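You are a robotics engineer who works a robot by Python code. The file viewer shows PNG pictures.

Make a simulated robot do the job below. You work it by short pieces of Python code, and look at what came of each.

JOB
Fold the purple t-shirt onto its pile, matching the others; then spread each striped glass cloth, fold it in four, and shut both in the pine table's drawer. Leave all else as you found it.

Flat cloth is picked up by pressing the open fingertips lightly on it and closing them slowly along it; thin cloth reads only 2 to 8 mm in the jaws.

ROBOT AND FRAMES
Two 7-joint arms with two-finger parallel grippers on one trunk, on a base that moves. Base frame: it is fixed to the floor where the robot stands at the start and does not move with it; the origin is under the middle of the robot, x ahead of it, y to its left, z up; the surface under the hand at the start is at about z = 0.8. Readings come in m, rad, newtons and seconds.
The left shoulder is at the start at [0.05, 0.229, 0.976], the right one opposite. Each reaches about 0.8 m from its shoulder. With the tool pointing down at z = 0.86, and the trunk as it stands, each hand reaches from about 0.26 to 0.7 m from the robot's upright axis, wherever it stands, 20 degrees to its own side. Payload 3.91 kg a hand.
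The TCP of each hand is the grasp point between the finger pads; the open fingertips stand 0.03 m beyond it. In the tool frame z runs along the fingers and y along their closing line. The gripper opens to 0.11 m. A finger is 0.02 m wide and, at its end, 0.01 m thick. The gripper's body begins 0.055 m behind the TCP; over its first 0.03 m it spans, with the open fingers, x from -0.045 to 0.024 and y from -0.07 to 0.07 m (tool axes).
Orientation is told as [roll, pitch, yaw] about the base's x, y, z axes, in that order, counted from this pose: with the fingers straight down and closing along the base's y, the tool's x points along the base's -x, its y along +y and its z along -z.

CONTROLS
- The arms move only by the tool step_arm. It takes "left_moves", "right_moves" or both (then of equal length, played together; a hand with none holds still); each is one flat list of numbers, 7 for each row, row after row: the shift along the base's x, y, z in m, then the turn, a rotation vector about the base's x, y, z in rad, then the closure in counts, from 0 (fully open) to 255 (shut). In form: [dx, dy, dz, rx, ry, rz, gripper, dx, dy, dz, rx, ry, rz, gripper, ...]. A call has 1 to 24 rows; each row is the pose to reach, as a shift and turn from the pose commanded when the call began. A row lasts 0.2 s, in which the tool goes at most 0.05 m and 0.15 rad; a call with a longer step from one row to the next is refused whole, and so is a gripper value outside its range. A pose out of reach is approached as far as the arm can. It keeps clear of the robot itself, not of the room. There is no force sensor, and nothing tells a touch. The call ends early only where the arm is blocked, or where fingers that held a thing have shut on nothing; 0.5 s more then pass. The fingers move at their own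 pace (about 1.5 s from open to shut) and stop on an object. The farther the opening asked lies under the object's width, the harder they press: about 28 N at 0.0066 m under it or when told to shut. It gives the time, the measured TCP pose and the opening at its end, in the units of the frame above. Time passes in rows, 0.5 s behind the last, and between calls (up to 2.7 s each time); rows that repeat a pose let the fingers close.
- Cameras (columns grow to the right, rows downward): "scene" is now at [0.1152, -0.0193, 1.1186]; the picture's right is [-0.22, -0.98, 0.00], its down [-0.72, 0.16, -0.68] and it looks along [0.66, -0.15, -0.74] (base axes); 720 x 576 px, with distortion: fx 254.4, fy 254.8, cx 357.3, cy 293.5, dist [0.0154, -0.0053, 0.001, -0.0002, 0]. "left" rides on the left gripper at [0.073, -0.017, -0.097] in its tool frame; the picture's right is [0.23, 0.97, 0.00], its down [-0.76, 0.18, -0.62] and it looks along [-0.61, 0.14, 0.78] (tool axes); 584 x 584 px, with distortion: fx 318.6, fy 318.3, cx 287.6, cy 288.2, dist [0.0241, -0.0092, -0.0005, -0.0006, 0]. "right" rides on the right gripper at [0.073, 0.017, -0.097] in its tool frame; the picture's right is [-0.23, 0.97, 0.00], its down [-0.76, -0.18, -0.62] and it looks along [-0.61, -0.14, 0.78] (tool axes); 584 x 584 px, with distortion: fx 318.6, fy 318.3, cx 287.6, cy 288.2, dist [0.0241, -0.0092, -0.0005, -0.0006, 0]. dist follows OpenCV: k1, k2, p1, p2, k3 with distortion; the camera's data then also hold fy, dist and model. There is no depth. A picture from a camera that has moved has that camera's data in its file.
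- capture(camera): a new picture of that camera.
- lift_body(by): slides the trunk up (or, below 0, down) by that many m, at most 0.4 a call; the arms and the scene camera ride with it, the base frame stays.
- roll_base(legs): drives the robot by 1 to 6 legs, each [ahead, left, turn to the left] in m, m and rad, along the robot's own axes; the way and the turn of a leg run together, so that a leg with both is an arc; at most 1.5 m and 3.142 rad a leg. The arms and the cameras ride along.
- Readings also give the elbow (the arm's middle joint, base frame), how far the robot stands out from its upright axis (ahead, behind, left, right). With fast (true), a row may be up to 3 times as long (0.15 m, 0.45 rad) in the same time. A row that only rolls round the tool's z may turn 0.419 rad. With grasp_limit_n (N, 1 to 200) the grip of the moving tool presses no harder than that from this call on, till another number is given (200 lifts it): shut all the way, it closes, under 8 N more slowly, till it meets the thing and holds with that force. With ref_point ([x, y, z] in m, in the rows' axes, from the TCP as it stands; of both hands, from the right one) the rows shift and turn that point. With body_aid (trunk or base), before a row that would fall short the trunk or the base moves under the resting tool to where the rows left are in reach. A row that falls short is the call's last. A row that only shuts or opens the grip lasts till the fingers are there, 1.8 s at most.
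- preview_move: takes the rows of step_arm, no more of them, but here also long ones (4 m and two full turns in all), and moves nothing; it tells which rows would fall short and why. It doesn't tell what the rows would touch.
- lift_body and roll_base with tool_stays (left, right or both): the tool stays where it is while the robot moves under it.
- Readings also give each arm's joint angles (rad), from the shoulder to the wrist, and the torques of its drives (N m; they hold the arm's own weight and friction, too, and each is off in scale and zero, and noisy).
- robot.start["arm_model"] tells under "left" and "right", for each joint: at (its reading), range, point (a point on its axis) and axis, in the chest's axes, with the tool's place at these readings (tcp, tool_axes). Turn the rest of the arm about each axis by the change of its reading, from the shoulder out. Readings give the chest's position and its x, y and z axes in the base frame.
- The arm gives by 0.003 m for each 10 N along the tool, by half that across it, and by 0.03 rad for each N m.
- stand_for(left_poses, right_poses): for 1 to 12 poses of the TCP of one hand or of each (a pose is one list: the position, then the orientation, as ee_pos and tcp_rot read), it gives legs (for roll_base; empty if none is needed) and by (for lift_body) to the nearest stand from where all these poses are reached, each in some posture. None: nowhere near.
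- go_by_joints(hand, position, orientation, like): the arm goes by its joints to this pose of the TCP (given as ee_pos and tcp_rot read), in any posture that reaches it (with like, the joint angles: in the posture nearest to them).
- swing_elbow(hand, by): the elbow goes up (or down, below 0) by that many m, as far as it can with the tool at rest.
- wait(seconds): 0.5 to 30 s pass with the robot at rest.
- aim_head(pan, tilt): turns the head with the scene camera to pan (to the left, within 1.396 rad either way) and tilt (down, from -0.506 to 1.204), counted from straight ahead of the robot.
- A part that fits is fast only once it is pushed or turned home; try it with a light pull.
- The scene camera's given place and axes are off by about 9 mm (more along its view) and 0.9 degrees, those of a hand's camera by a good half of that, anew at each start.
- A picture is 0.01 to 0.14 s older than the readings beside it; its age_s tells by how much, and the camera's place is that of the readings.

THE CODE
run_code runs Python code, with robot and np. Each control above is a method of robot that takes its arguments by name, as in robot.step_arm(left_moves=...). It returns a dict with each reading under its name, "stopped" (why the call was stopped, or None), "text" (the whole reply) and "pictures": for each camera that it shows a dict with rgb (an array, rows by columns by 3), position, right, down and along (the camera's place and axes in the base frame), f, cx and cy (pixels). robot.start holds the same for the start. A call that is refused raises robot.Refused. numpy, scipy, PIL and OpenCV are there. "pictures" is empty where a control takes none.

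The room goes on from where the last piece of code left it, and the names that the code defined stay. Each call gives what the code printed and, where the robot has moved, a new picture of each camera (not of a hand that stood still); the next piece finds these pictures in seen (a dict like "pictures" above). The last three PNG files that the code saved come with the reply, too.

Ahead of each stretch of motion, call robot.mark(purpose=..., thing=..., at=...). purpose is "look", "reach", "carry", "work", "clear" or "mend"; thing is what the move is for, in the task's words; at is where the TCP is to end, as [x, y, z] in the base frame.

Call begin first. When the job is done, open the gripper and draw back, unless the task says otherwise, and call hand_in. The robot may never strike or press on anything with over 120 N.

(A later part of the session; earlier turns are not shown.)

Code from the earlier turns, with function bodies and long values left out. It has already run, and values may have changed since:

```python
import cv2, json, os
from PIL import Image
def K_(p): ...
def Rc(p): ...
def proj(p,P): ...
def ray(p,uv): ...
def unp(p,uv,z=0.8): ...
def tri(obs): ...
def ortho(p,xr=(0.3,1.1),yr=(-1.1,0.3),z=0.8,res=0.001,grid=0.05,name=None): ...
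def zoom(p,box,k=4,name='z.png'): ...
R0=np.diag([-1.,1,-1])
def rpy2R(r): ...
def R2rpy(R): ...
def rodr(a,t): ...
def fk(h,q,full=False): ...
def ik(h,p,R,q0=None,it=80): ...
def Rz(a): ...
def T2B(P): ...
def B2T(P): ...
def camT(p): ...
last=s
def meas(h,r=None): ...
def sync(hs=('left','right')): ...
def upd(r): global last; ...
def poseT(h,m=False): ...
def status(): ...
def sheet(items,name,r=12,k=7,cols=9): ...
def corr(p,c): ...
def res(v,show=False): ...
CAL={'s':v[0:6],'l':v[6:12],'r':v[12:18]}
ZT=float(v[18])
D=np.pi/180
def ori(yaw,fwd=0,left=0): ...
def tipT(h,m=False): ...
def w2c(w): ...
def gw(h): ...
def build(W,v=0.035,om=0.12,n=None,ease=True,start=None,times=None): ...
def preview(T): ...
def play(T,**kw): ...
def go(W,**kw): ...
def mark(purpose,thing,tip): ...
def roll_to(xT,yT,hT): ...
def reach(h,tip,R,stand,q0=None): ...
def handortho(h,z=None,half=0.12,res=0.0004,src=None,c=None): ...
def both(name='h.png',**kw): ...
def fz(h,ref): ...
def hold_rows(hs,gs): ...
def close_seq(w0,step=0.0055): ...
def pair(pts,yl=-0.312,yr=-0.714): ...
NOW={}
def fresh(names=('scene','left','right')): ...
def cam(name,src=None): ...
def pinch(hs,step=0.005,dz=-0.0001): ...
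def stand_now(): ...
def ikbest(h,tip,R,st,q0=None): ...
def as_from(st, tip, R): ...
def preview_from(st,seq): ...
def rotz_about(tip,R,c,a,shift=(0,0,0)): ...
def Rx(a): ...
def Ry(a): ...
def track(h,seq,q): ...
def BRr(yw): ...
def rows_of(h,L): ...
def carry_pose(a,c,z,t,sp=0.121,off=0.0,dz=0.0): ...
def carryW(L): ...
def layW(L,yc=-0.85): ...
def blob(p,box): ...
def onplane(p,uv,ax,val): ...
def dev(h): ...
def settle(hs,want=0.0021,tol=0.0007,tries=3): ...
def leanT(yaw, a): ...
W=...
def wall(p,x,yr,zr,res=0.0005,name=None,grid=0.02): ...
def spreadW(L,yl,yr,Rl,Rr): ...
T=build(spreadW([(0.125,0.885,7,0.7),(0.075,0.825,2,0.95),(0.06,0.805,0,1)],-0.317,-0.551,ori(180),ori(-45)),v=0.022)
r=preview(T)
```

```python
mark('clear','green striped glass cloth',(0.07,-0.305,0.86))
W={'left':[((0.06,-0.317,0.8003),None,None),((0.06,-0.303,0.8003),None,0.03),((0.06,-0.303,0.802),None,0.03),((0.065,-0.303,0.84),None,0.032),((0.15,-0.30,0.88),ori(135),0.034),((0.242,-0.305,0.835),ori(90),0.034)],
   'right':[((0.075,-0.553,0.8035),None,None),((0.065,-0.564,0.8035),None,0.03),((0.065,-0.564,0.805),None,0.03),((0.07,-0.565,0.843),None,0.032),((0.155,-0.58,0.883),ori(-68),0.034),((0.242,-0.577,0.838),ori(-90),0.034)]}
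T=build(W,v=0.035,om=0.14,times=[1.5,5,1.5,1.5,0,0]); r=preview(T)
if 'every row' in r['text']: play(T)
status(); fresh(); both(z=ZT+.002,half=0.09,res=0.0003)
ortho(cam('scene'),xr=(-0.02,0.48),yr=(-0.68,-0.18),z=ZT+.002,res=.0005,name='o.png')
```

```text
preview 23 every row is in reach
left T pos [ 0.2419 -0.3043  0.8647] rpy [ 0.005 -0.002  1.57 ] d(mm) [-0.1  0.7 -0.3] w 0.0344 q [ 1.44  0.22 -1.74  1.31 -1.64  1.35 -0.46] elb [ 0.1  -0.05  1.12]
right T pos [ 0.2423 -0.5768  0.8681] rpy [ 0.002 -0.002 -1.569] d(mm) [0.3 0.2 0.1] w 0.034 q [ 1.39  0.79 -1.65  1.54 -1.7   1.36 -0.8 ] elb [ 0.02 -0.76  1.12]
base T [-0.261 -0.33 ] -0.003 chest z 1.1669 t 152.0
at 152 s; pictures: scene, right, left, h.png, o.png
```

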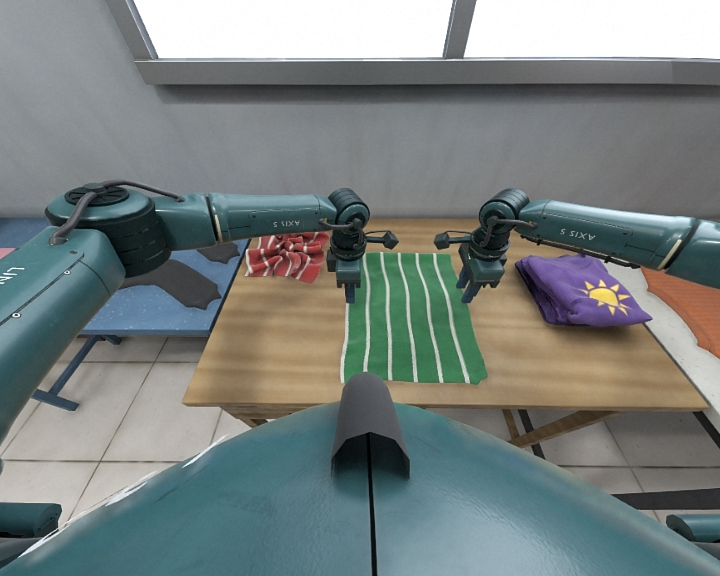

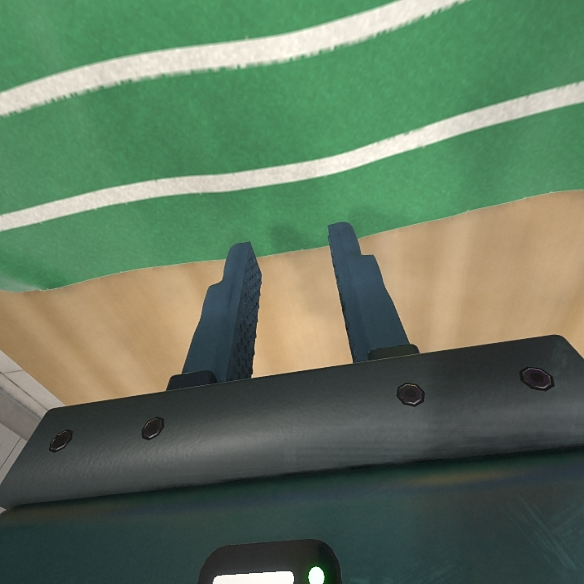

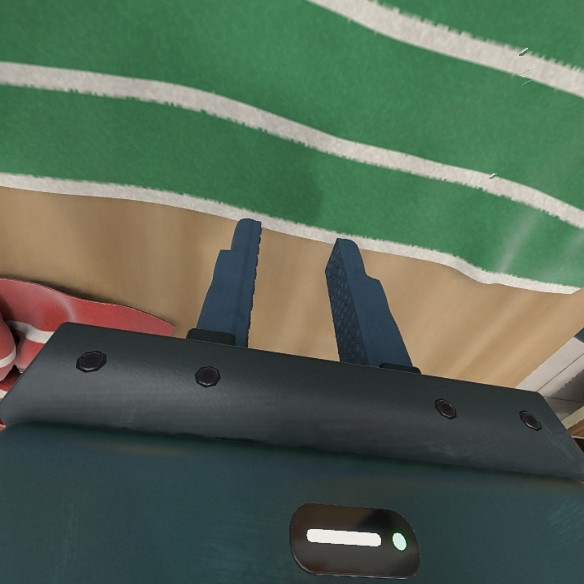

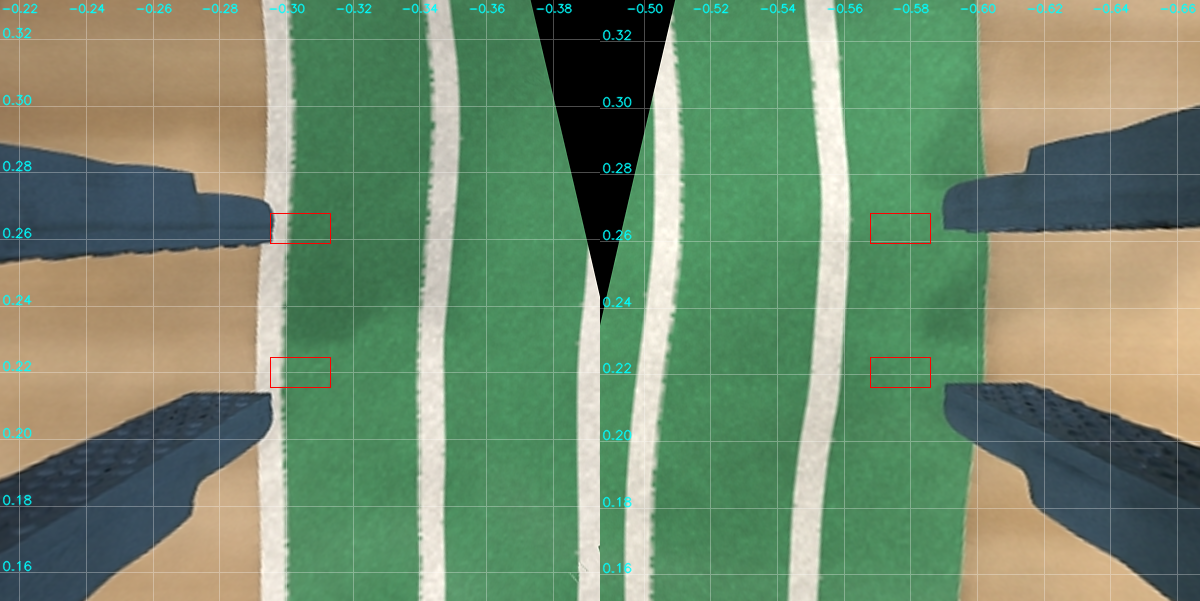

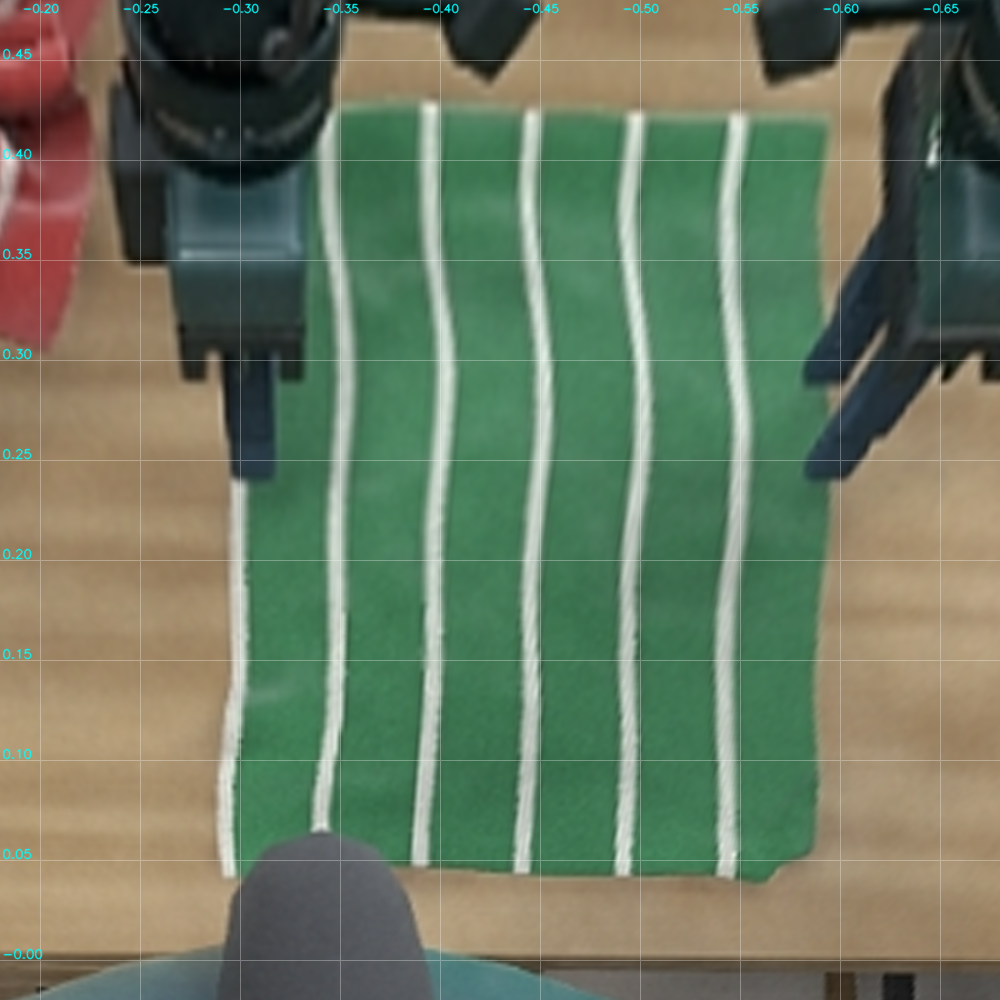

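```python
mark('reach','green striped glass cloth',(0.2375,-0.303,0.80))
go({'left':[((0.2375,-0.303,0.812),None,None),((0.2375,-0.303,0.7985),None,None)],'right':[((0.234,-0.589,0.815),None,None),((0.234,-0.589,0.8018),None,None)]},v=0.014)
settle(('left','right'),tol=0.0009)
mark('work','green striped glass cloth',(0.31,-0.303,0.99))
pinch(('left','right'),step=0.0055); status()
def pairW(pts,yl,yr):
    return {'left':[((x,yl,z),ori(90,f),None) for x,z,f in pts],'right':[((x+0.0,yr,z+0.003),ori(-90,f),None) for x,z,f in pts]}
if min(last['left_grip_width'],last['right_grip_width'])>0.0012:
    T=build(pairW([(0.237,0.84,2),(0.255,0.93,12),(0.31,0.995,24)],-0.302,-0.591),v=0.025); play(T); status()
```

```text
dev {'left': np.float64(1.2), 'right': np.float64(3.1)}
dev {'left': np.float64(2.0), 'right': np.float64(2.1)}
left T pos [ 0.2373 -0.3029  0.8297] rpy [0.    0.003 1.567] d(mm) [-0.2  0.1  2.5] w 0.0024 q [ 1.38  0.22 -1.77  1.29 -1.68  1.29 -0.46] elb [ 0.09 -0.05  1.11]
right T pos [ 0.2344 -0.5876  0.8349] rpy [ 0.003  0.004 -1.57 ] d(mm) [0.4 1.4 2.5] w 0.0028 q [ 1.33  0.81 -1.67  1.53 -1.73  1.29 -0.82] elb [ 0.01 -0.77  1.11]
base T [-0.261 -0.33 ] -0.003 chest z 1.1668 t 160.4
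left T pos [ 0.2984 -0.3013  1.0226] rpy [-0.42   0.004  1.569] d(mm) [0.6 0.7 0.2] w 0.0024 q [ 1.72  0.29 -1.68  1.49 -1.82  1.36 -0.33] elb [ 0.09 -0.03  1.21]
right T pos [ 0.2979 -0.5902  1.0257] rpy [ 0.419 -0.002 -1.569] d(mm) [0.1 0.8 0.3] w 0.0028 q [ 1.62  0.9  -1.53  1.7  -1.84  1.35 -0.76] elb [-0.   -0.79  1.18]
base T [-0.261 -0.33 ] -0.003 chest z 1.1677 t 163.2
at 163 s; pictures: scene, right, left
```

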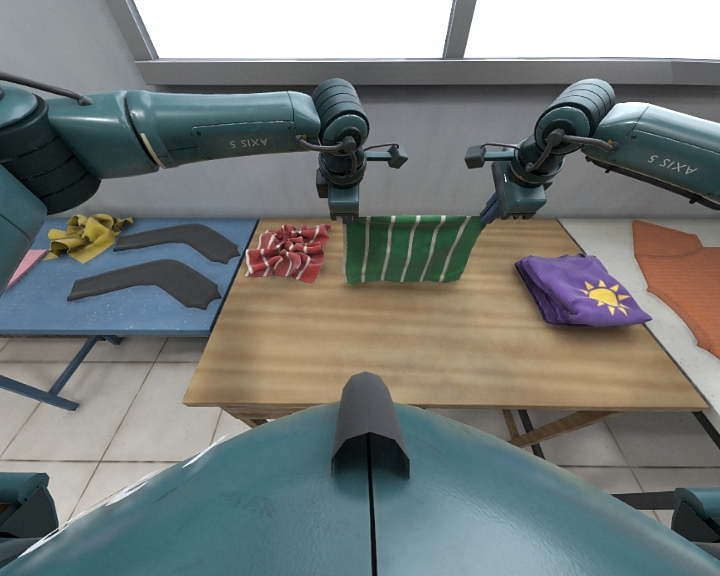

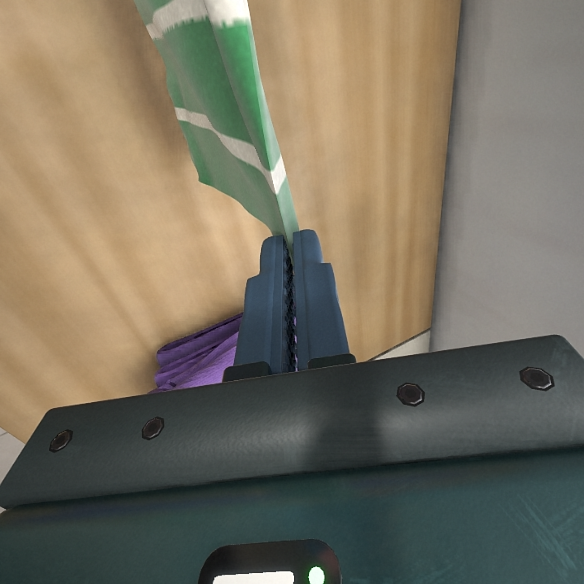

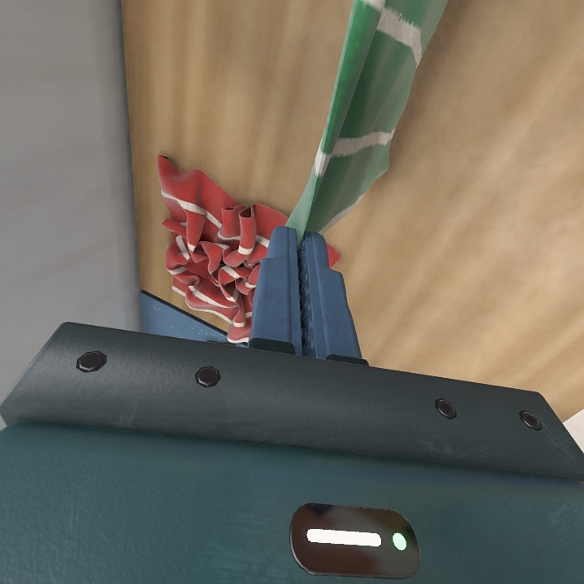

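```python
def pairW(pts,sp):
    return {'left':[((x,y+sp/2,z),ori(90,f),None) for x,y,z,f in pts],'right':[((x,y-sp/2,z+0.003),ori(-90,f),None) for x,y,z,f in pts]}
mark('work','green striped glass cloth',(0.093,-0.245,0.808))
T=build(pairW([(0.315,-0.41,0.997,26),(0.305,-0.39,0.985,27),(0.26,-0.39,0.958,27),(0.19,-0.39,0.905,27),(0.125,-0.39,0.845,26),(0.093,-0.39,0.809,26)],0.288),v=0.021); r=preview(T)
if 'every row' in r['text']: play(T)
status(); fresh(); both(z=ZT+.002,half=0.09,res=0.0003)
ortho(cam('scene'),xr=(-0.02,0.40),yr=(-0.63,-0.15),z=ZT+.002,res=.0005,name='o.png')
```

```text
preview 18 every row is in reach
left T pos [ 0.0796 -0.246   0.8358] rpy [-0.454  0.002  1.567] d(mm) [-0.3  0.  -0.2] w 0.0024 q [ 1.38  0.49 -2.03  2.26 -2.51  1.43  0.4 ] elb [0.07 0.03 1.1 ]
right T pos [ 0.0799 -0.5333  0.8387] rpy [ 0.457  0.004 -1.569] d(mm) [ 0.1  0.7 -0.3] w 0.0028 q [ 1.19  1.05 -1.86  2.4  -2.65  1.28  0.01] elb [-0.05 -0.82  1.1 ]
base T [-0.261 -0.33 ] -0.003 chest z 1.1666 t 167.2
at 167 s; pictures: scene, right, left, h.png, o.png
```

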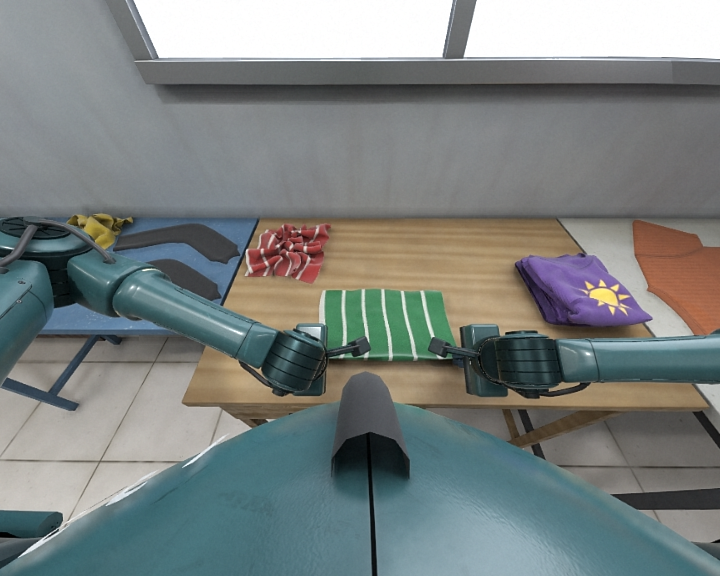

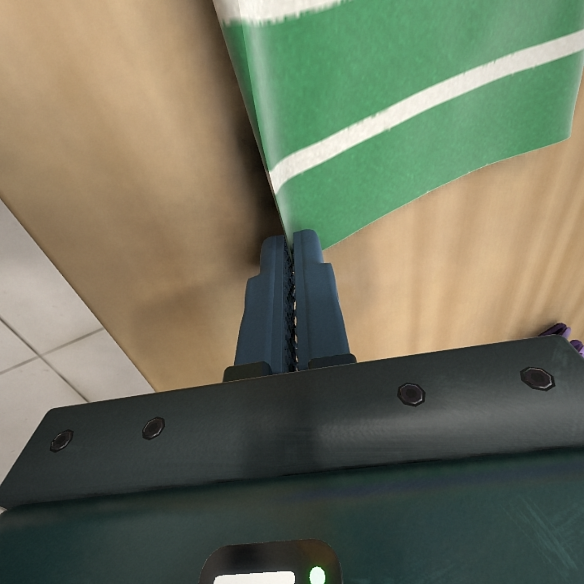

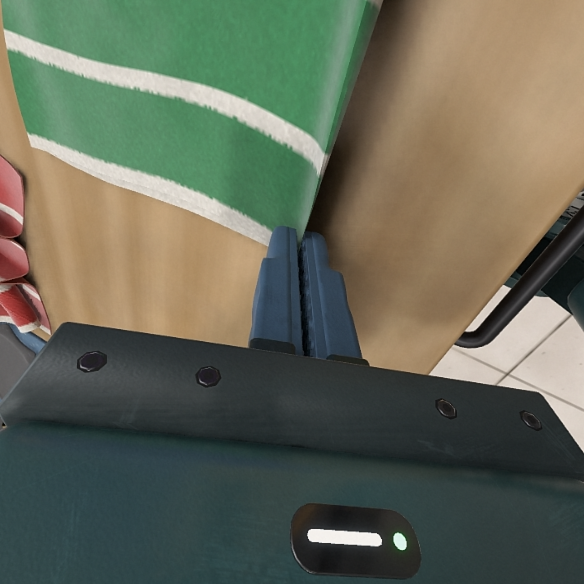

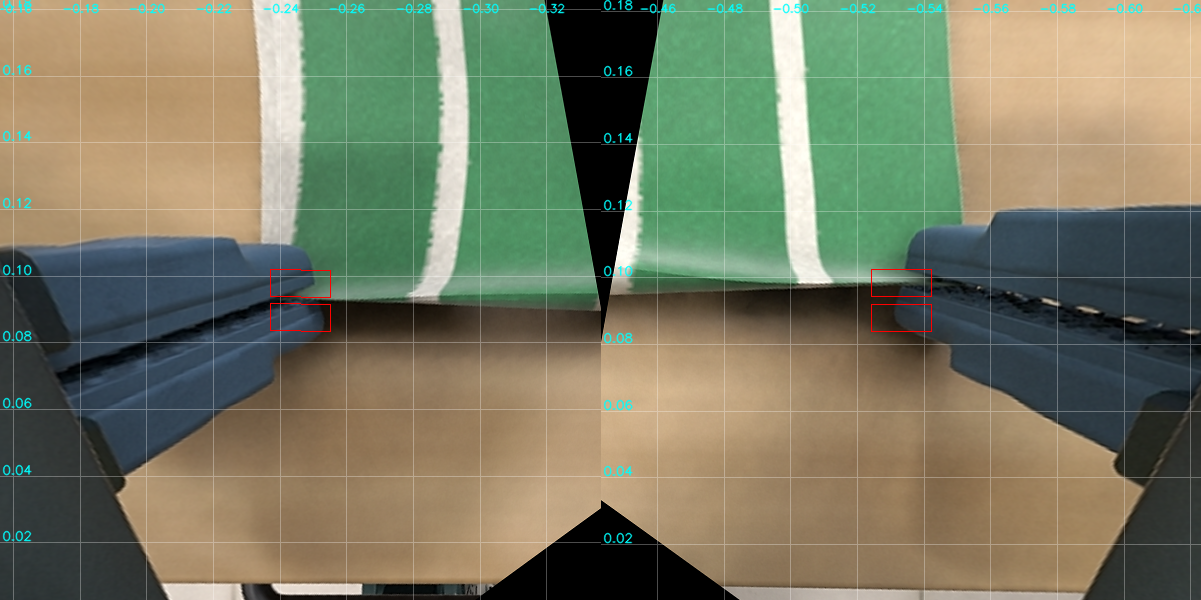

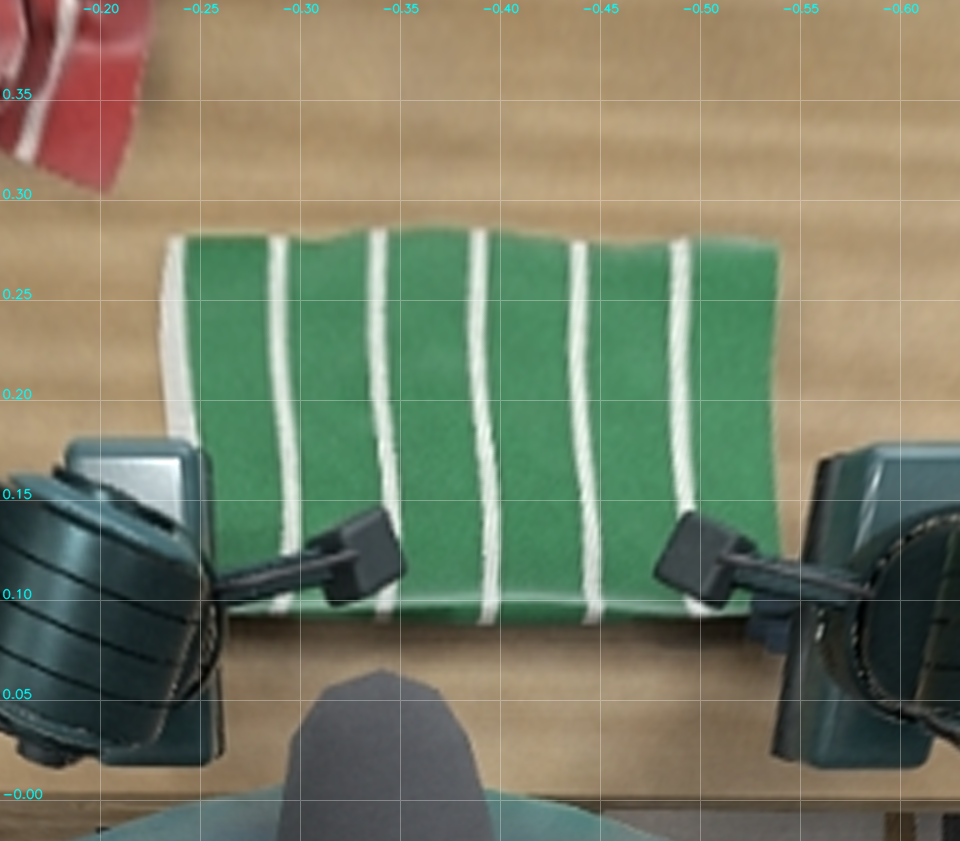

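```python
GL=Rz(18*D)@R0; GR=Ry(-10)@Rz(-162*D)@R0
def relW(L,sp,off=0.0):
    W={'left':[],'right':[]}
    for a,x,y,z,t in L:
        A=Rz(a*D); C=np.array([x,y,z])
        W['left'].append((C+A@[sp/2,0,0],A@Rx(t)@GL,None)); W['right'].append((C+A@[-sp/2,0,0.0035],A@Rx(t)@GR,None))
    return W
W={'left':[((0.091,-0.246,0.812),None,0.022),((0.078,-0.246,0.835),ori(90,21),0.028),((0.13,-0.27,0.885),ori(70,10),0.032),((0.24,-0.36,0.875),ori(35,2),0.032),((0.266,-0.388,0.835),GL,0.032)],
   'right':[((0.091,-0.534,0.815),None,0.022),((0.078,-0.534,0.838),ori(-90,21),0.028),((0.08,-0.52,0.885),ori(-108,15),0.032),((0.09,-0.43,0.875),ori(-145,11),0.032),((0.101,-0.388,0.838),GR,0.032)]}
T=build(W,v=0.035,om=0.14,times=[3,1.5,0,0,0]); r=preview(T)
FL2=[(0,0.183,-0.388,0.80,0),(0,0.183,-0.38,0.90,0),(20,0.19,-0.34,0.975,-6),(60,0.21,-0.22,0.98,-16),(90,0.225,-0.13,0.965,-24),(90,0.17,-0.13,0.925,-24),(90,0.10,-0.13,0.86,-23),(90,0.06,-0.13,0.81,-22)]
W2=relW(FL2,0.165); T2={h:[(p-0.03*R[:,2],R,255.) for p,R,_ in L] for h,L in W2.items()}
r2=preview({h:T[h][::2]+T2[h] for h in T})
```

```text
preview 16 every row is in reach
preview 16 every row is in reach
at 167 s; pictures: scene
```

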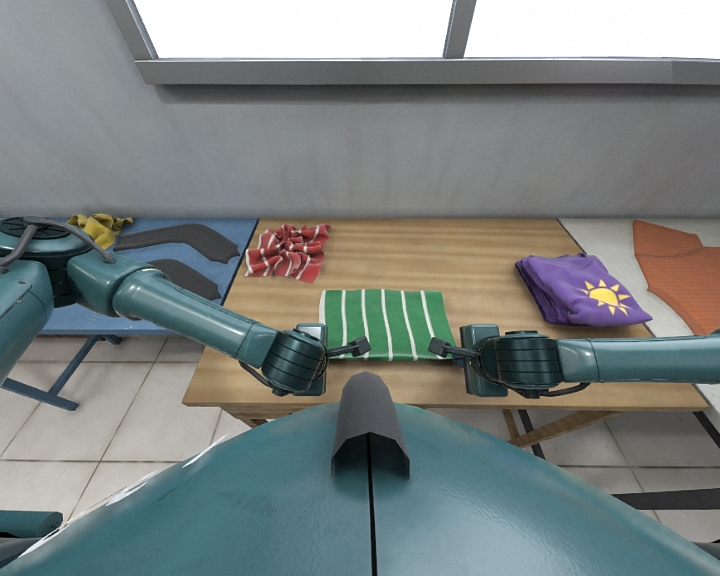

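```python
def spheres(h,p,R):
    s_=-1 if h=='left' else 1
    L=[((0.085,0.02*s_,-0.112),0.026),((0.05,0.012*s_,-0.12),0.014),((-0.01,0.04,-0.08),0.036),((-0.01,-0.04,-0.08),0.036),((-0.01,0,-0.08),0.036),((0,0,-0.14),0.045),((0,0,-0.19),0.052),((0,0,-0.02),0.025)]
    return np.array([p+R@np.array(c) for c,_ in L]),np.array([r_ for _,r_ in L])
def gap(T):
    o=[]
    for a,b in zip(T['left'],T['right']):
        A,ra=spheres('left',a[0],a[1]); B_,rb=spheres('right',b[0],b[1]); o.append((np.linalg.norm(A[:,None]-B_[None],axis=2)-ra[:,None]-rb[None]).min())
    return np.round(o,3)
print(gap(T),gap(T2))
if gap(T).min()>0.005:
    mark('reach','green striped glass cloth',(0.266,-0.388,0.835))
    play(T); status(); fresh(); both(z=ZT+.003,half=0.09,res=0.0003)
    ortho(cam('scene'),xr=(-0.02,0.40),yr=(-0.63,-0.15),z=ZT+.003,res=.0005,name='o.png')
```

```text
[ 0.066  0.066  0.066  0.066  0.066  0.063  0.052  0.039  0.024  0.001
 -0.017 -0.016 -0.005  0.003  0.008  0.01 ] [0.01  0.01  0.01  0.01  0.009 0.009 0.009 0.009]
at 167 s; pictures: none, as the robot has not moved
```

```python
GL=Rz(20*D)@R0; GR=Ry(-13)@Rz(-160*D)@R0
W={'left':[((0.091,-0.246,0.812),None,0.022),((0.078,-0.246,0.835),ori(90,21),0.028),((0.14,-0.26,0.885),ori(66,10),0.032),((0.285,-0.37,0.87),ori(30,1),0.032),((0.266,-0.388,0.835),GL,0.032)],
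   'right':[((0.091,-0.534,0.815),None,0.022),((0.078,-0.534,0.838),ori(-90,21),0.028),((0.07,-0.53,0.885),ori(-112,15),0.032),((0.06,-0.405,0.873),ori(-152,13),0.032),((0.101,-0.388,0.838),GR,0.032)]}
T=build(W,v=0.035,om=0.14,times=[3,1.5,0,0,0]); r=preview(T); print(gap(T))
if gap(T).min()>0.008 and 'every row' in r['text']:
    mark('reach','green striped glass cloth',(0.266,-0.388,0.835))
    play(T); status(); fresh(); both(z=ZT+.003,half=0.09,res=0.0003)
    ortho(cam('scene'),xr=(-0.02,0.40),yr=(-0.63,-0.15),z=ZT+.003,res=.0005,name='o.png')
```

```text
preview 17 every row is in reach
[0.066 0.066 0.066 0.066 0.066 0.066 0.065 0.063 0.063 0.052 0.036 0.035
 0.052 0.067 0.058 0.032 0.021]
left T pos [ 0.2657 -0.3878  0.8642] rpy [ 0.    -0.002  0.348] d(mm) [-0.3  0.2 -0.8] w 0.0328 q [ 1.44 -0.1  -1.78  0.91 -1.55  1.33 -1.78] elb [ 0.09 -0.15  1.12]
right T pos [ 0.0946 -0.3873  0.867 ] rpy [ 0.076  0.209 -2.782] d(mm) [ 0.4  0.7 -0.2] w 0.0324 q [ 1.16  0.5  -1.58  2.12 -2.21  1.6   1.26] elb [ 0.05 -0.69  1.05]
base T [-0.261 -0.33 ] -0.003 chest z 1.1679 t 171.3
at 171 s; pictures: scene, right, left, h.png, o.png
```

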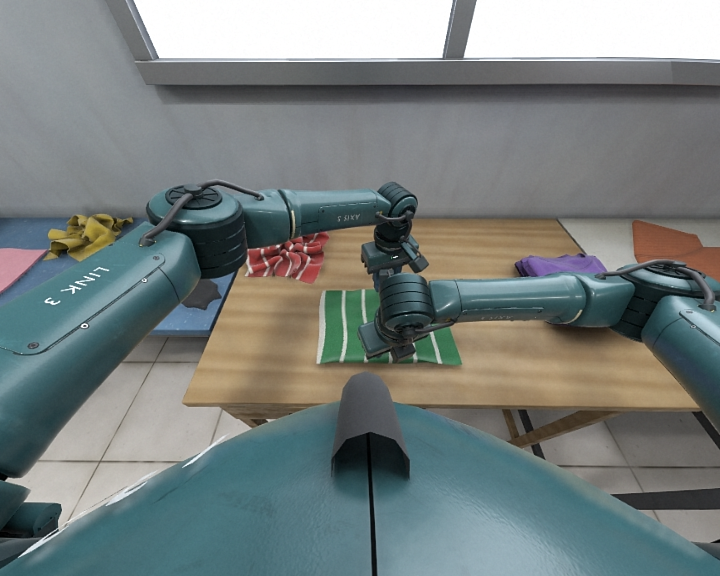

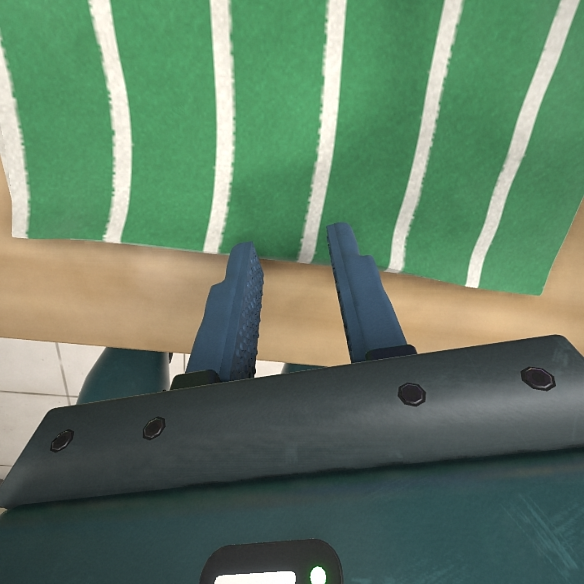

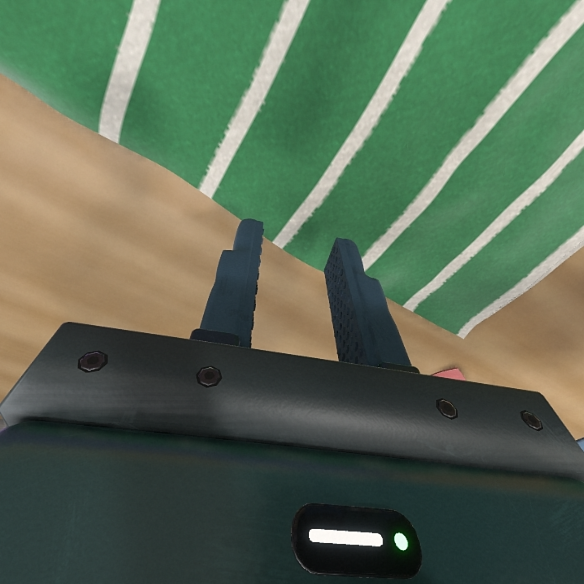

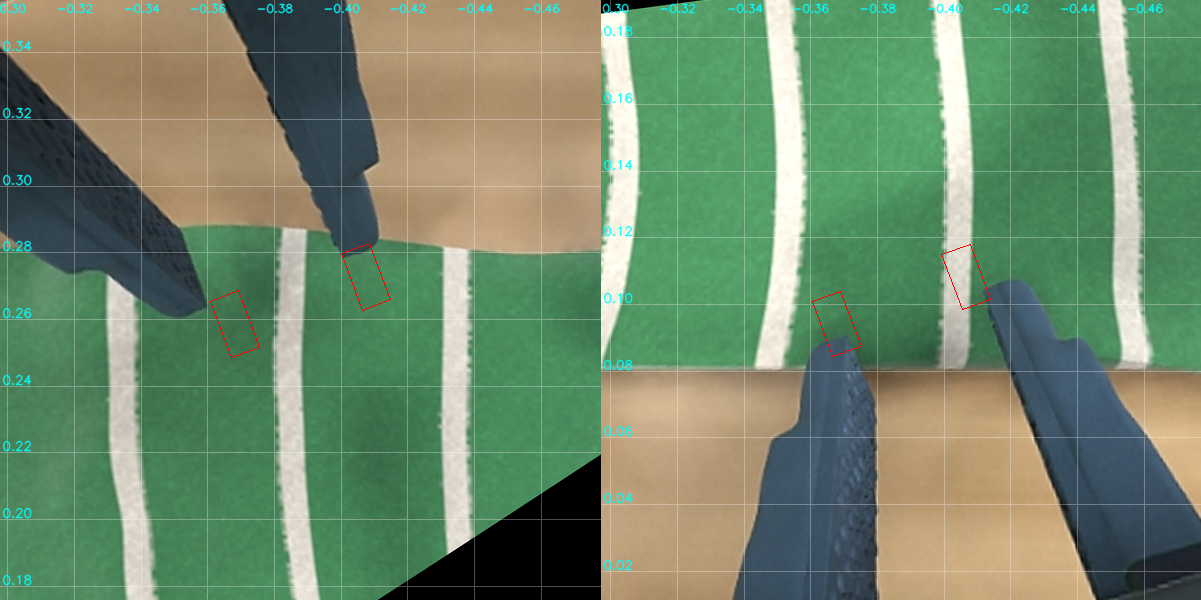

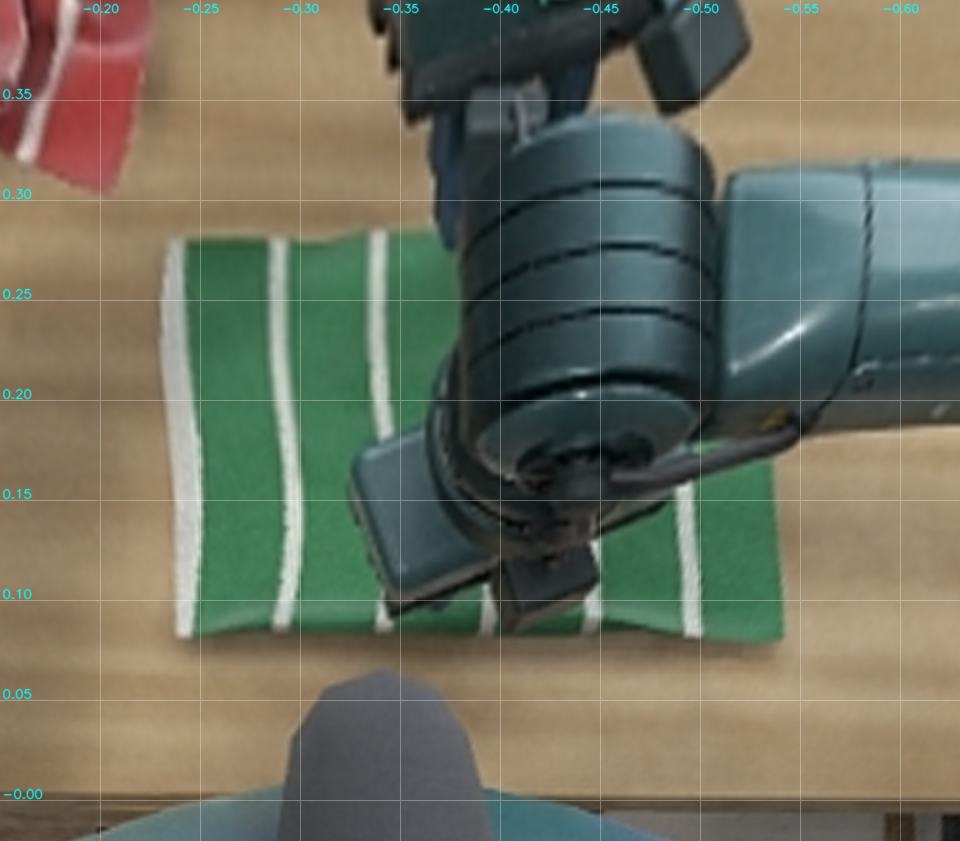

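```python
fs=sorted(os.listdir('pics')); print(len(fs),fs[-45:])
zoom(NOW['left'],(0,40,300,290),5,'a.png'); zoom(NOW['left'],(330,180,584,380),5,'b.png')
```

```text
414 ['179_left.png', '180_right.json', '180_right.png', '181_left.json', '181_left.png', '181_right.json', '181_right.png', '181_scene.json', '181_scene.png', '186_left.json', '186_left.png', '186_right.json', '186_right.png', '186_scene.json', '186_scene.png', '189_scene.json', '189_scene.png', '190_left.json', '190_left.png', '191_right.json', '191_right.png', '192_left.json', '192_left.png', '192_right.json', '192_right.png', '192_scene.json', '192_scene.png', '195_left.json', '195_left.png', '195_right.json', '195_right.png', '195_scene.json', '195_scene.png', '198_scene.json', '198_scene.png', '199_left.json', '199_left.png', '200_right.json', '200_right.png', '201_left.json', '201_left.png', '201_right.json', '201_right.png', '201_scene.json', '201_scene.png']
at 171 s; pictures: a.png, b.png
```

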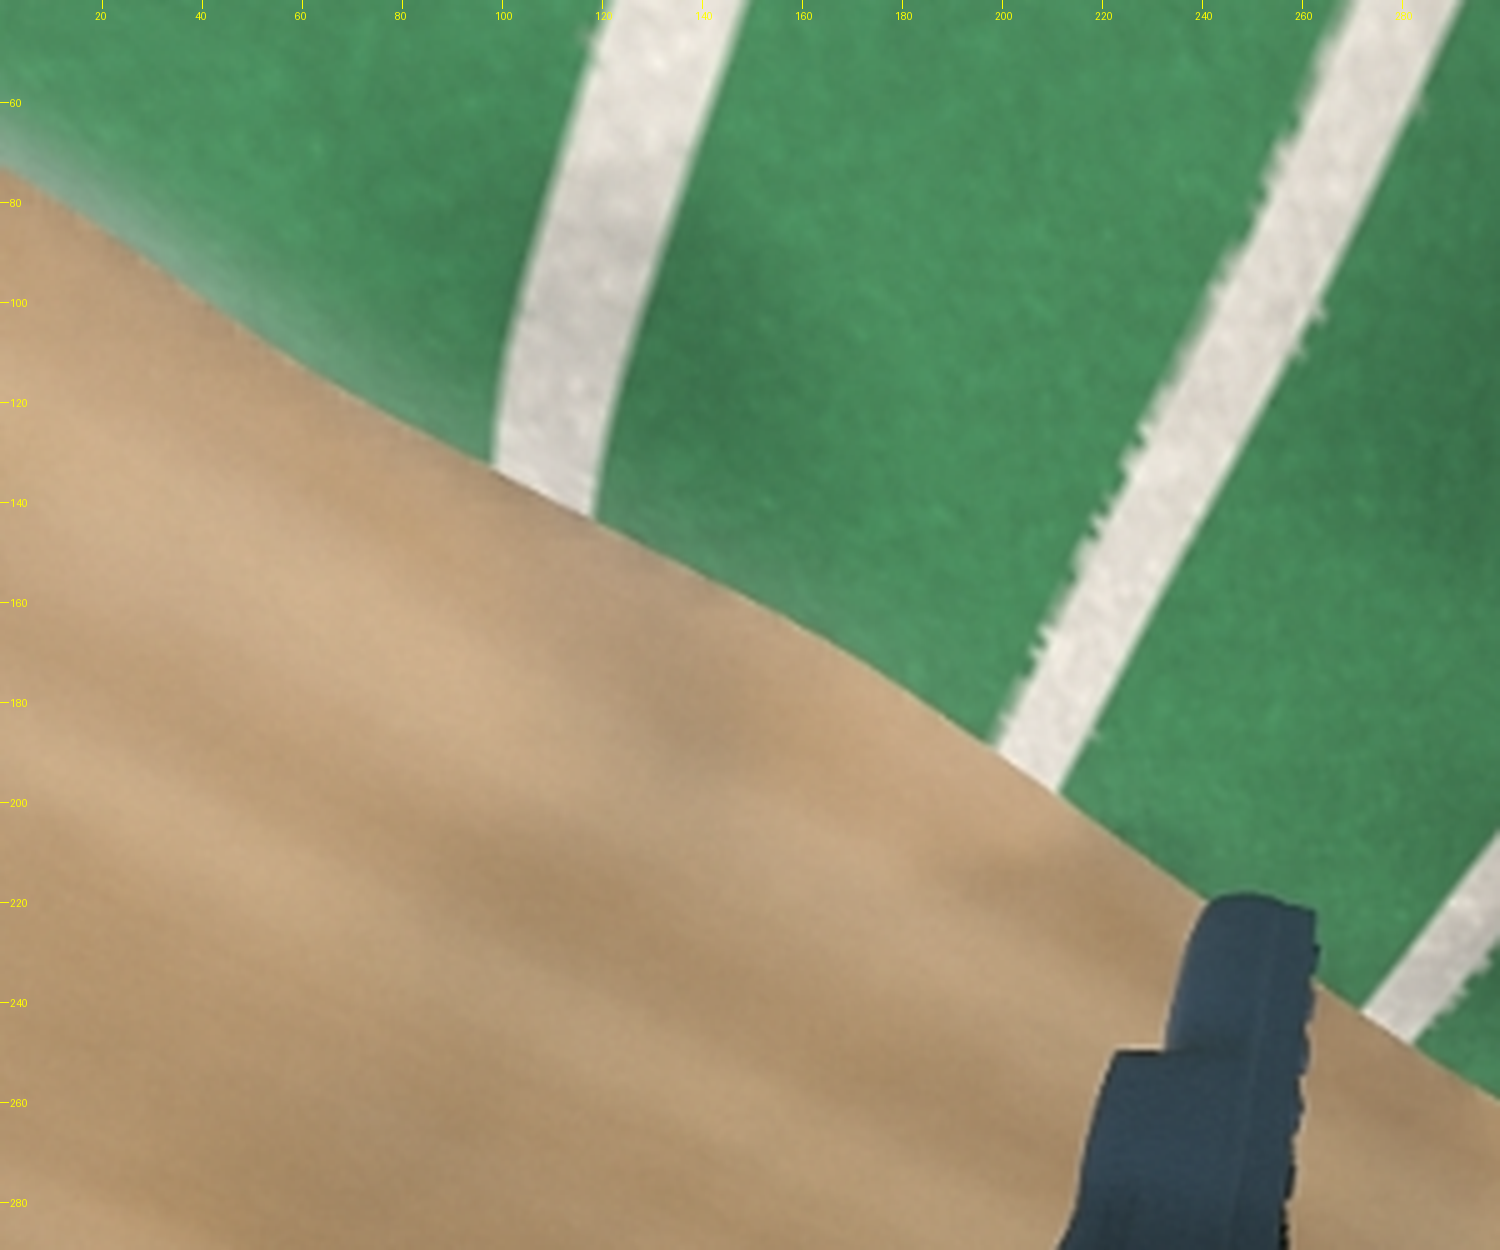

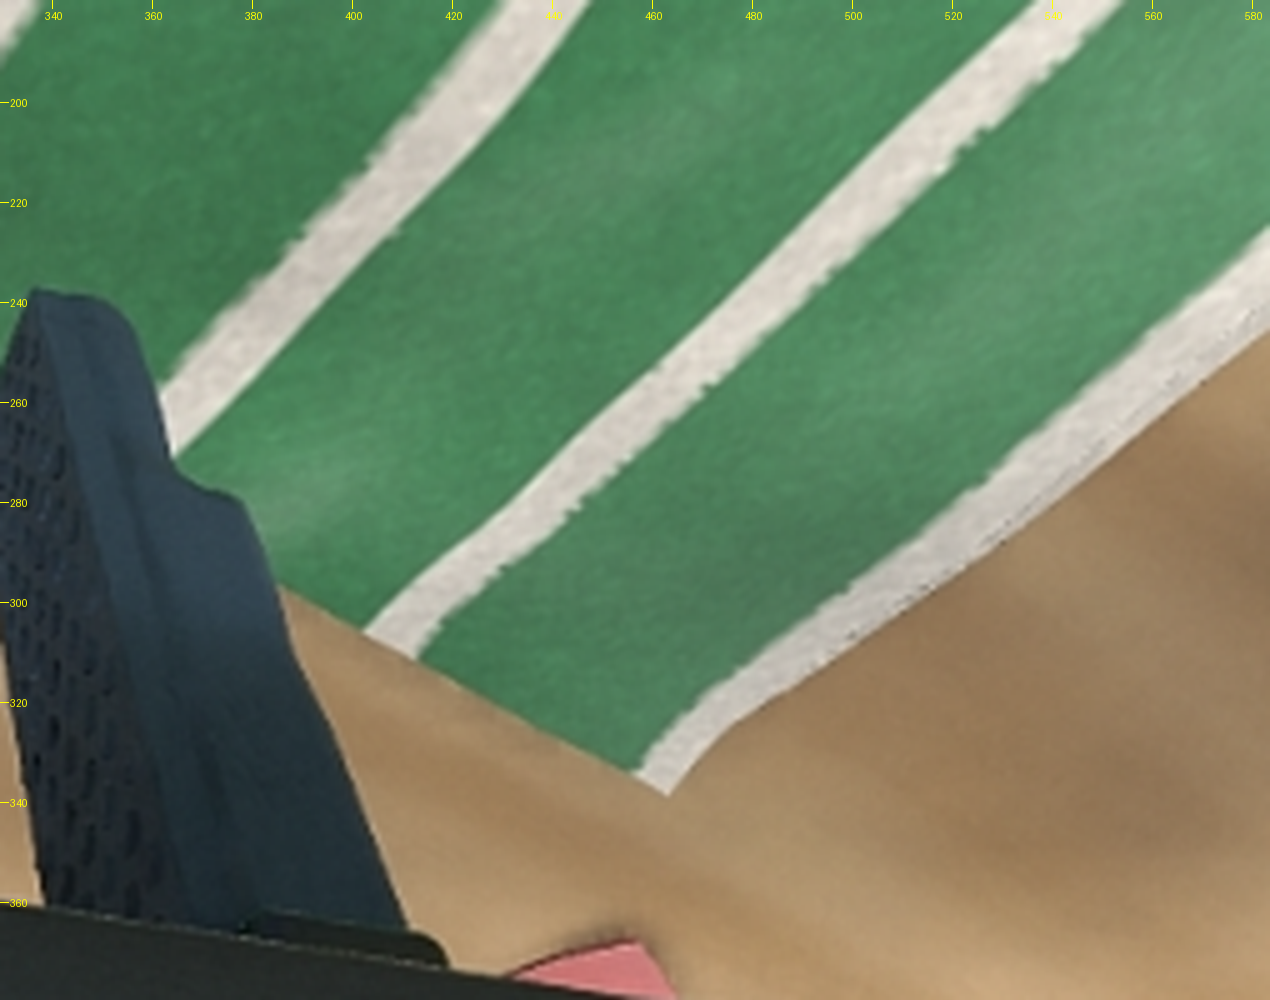

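```python
ids=sorted({int(f.split('_')[0]) for f in fs if f[0].isdigit()}); 
print(open('pics/201_scene.json').read()[:600])
sc=[i for i in ids if os.path.exists('pics/%d_scene.png'%i) and i>150]
tiles=[]
for i in sc:
    t=np.array(Image.open('pics/%d_scene.png'%i).convert('RGB'))[100:400,240:540].copy(); cv2.putText(t,str(i),(2,14),0,0.5,(255,255,0),1); tiles.append(t)
while len(tiles)%5: tiles.append(np.zeros_like(tiles[0]))
Image.fromarray(np.vstack([np.hstack(tiles[i:i+5]) for i in range(0,len(tiles),5)])).save('a.png')
```

```text
{"position": [0.2999, -0.1097, 1.3039], "right": [-0.3861, -0.9225, 0.0], "down": [-0.7234, 0.3028, -0.6205], "along": [0.5724, -0.2396, -0.7842], "f": 254.4, "cx": 357.3, "cy": 293.5, "fy": 254.8, "dist": [0.0154, -0.0053, 0.001, -0.0002, 0], "model": "radial", "age_s": 0.046}
at 171 s; pictures: a.png
```

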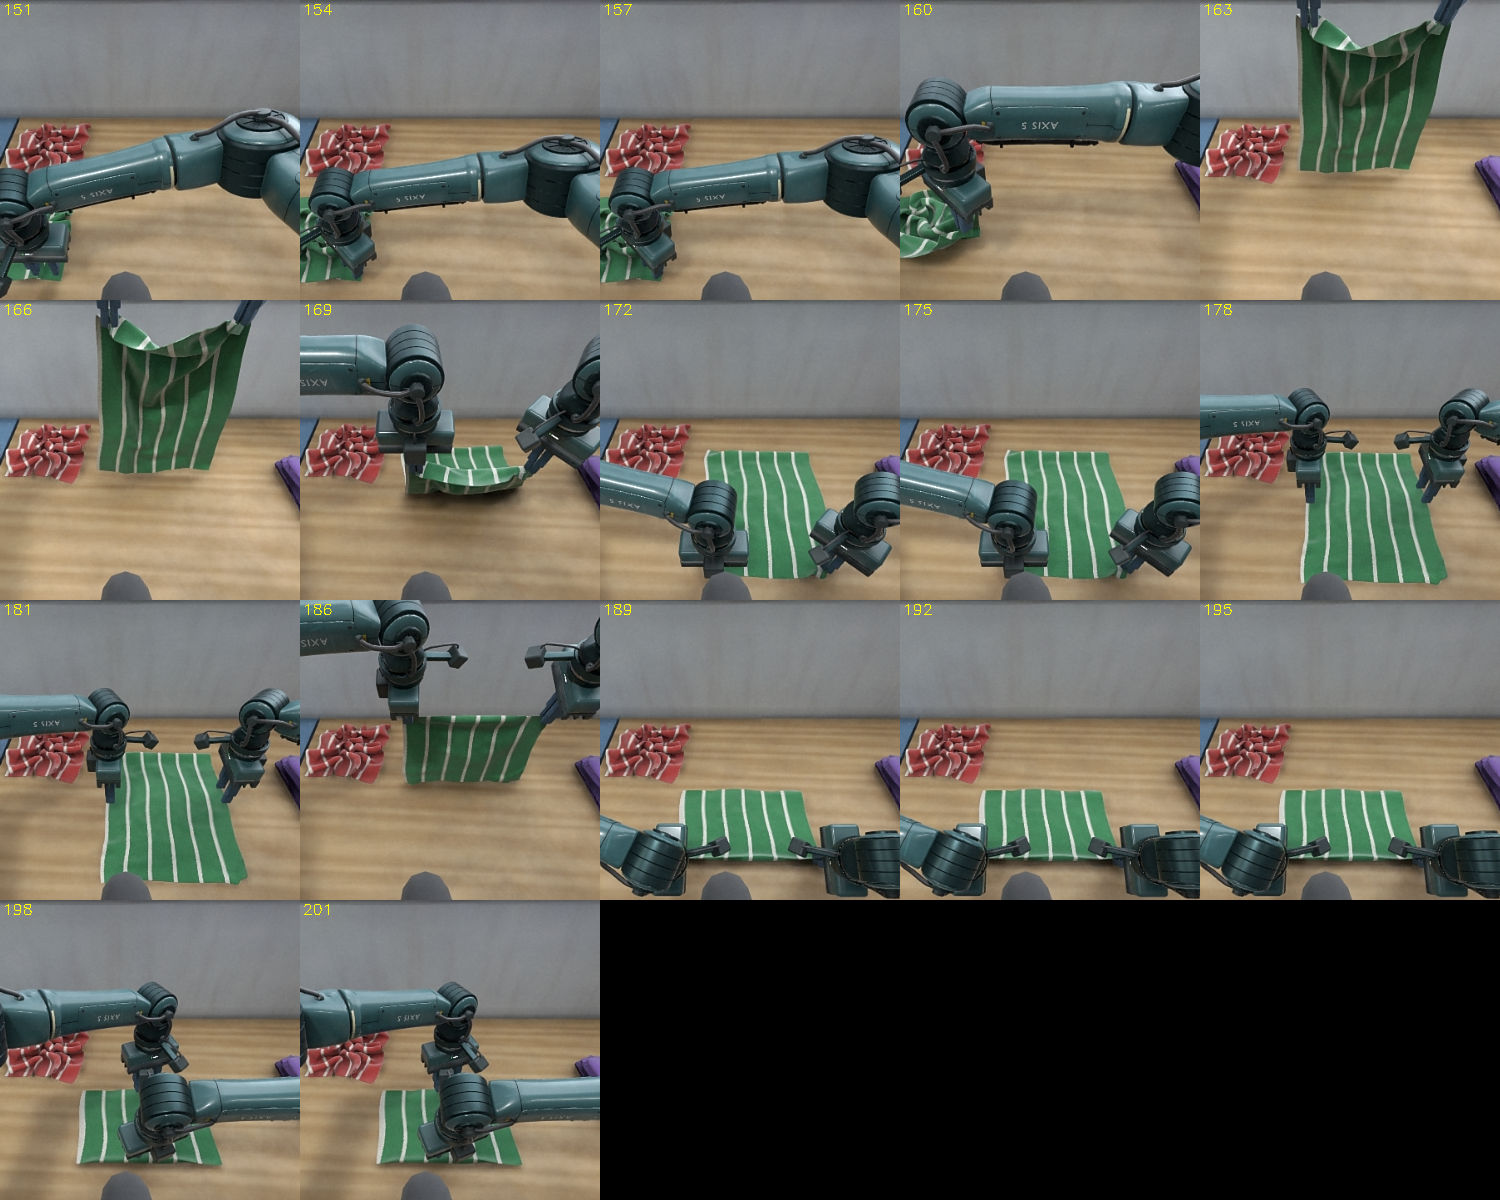

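```python
def old(i,c):
    d=json.load(open('pics/%d_%s.json'%(i,c))); d={k:(np.array(x) if isinstance(x,list) else x) for k,x in d.items()}
    d['rgb']=np.array(Image.open('pics/%d_%s.png'%(i,c)).convert('RGB')); return camT(corr(d,CAL[c[0]]))
print('hanging far-right corner',tri([(old(166,'scene'),(449,270)),(old(166,'right'),(183,92))]))
print('lying far-right corner',tri([(old(169,'scene'),(442,246)),(old(169,'right'),(414,257))]))
print('half-hanging near-right',tri([(old(186,'scene'),(460,277)),(old(186,'right'),(199,181))]))
ims=[]
for i,c,box in ((166,'scene',(330,235,470,290)),(169,'scene',(330,235,470,290)),(175,'scene',(330,235,470,290)),(186,'scene',(335,245,475,300))):
    x0,y0,x1,y1=box; ims.append(np.array(Image.fromarray(old(i,c)['rgb'][y0:y1,x0:x1]).resize((770,302),Image.LANCZOS)))
Image.fromarray(np.vstack([np.hstack(ims[:2]),np.hstack(ims[2:])])).save('a.png')
zoom(old(169,'right'),(320,90,584,290),5,'b.png'); zoom(old(166,'right'),(150,0,400,200),5,'c.png')
```

```text
hanging far-right corner (array([ 0.33764196, -0.57067522,  0.81595741]), [0.0008780089710047737, 0.0008780089710047823])
lying far-right corner (array([ 0.45505092, -0.57949586,  0.80404242]), [0.004316653331257563, 0.004316653331257461])
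half-hanging near-right (array([ 0.29934138, -0.5909896 ,  0.83006762]), [0.005492913067875548, 0.005492913067875651])
at 171 s; pictures: a.png, b.png, c.png
```

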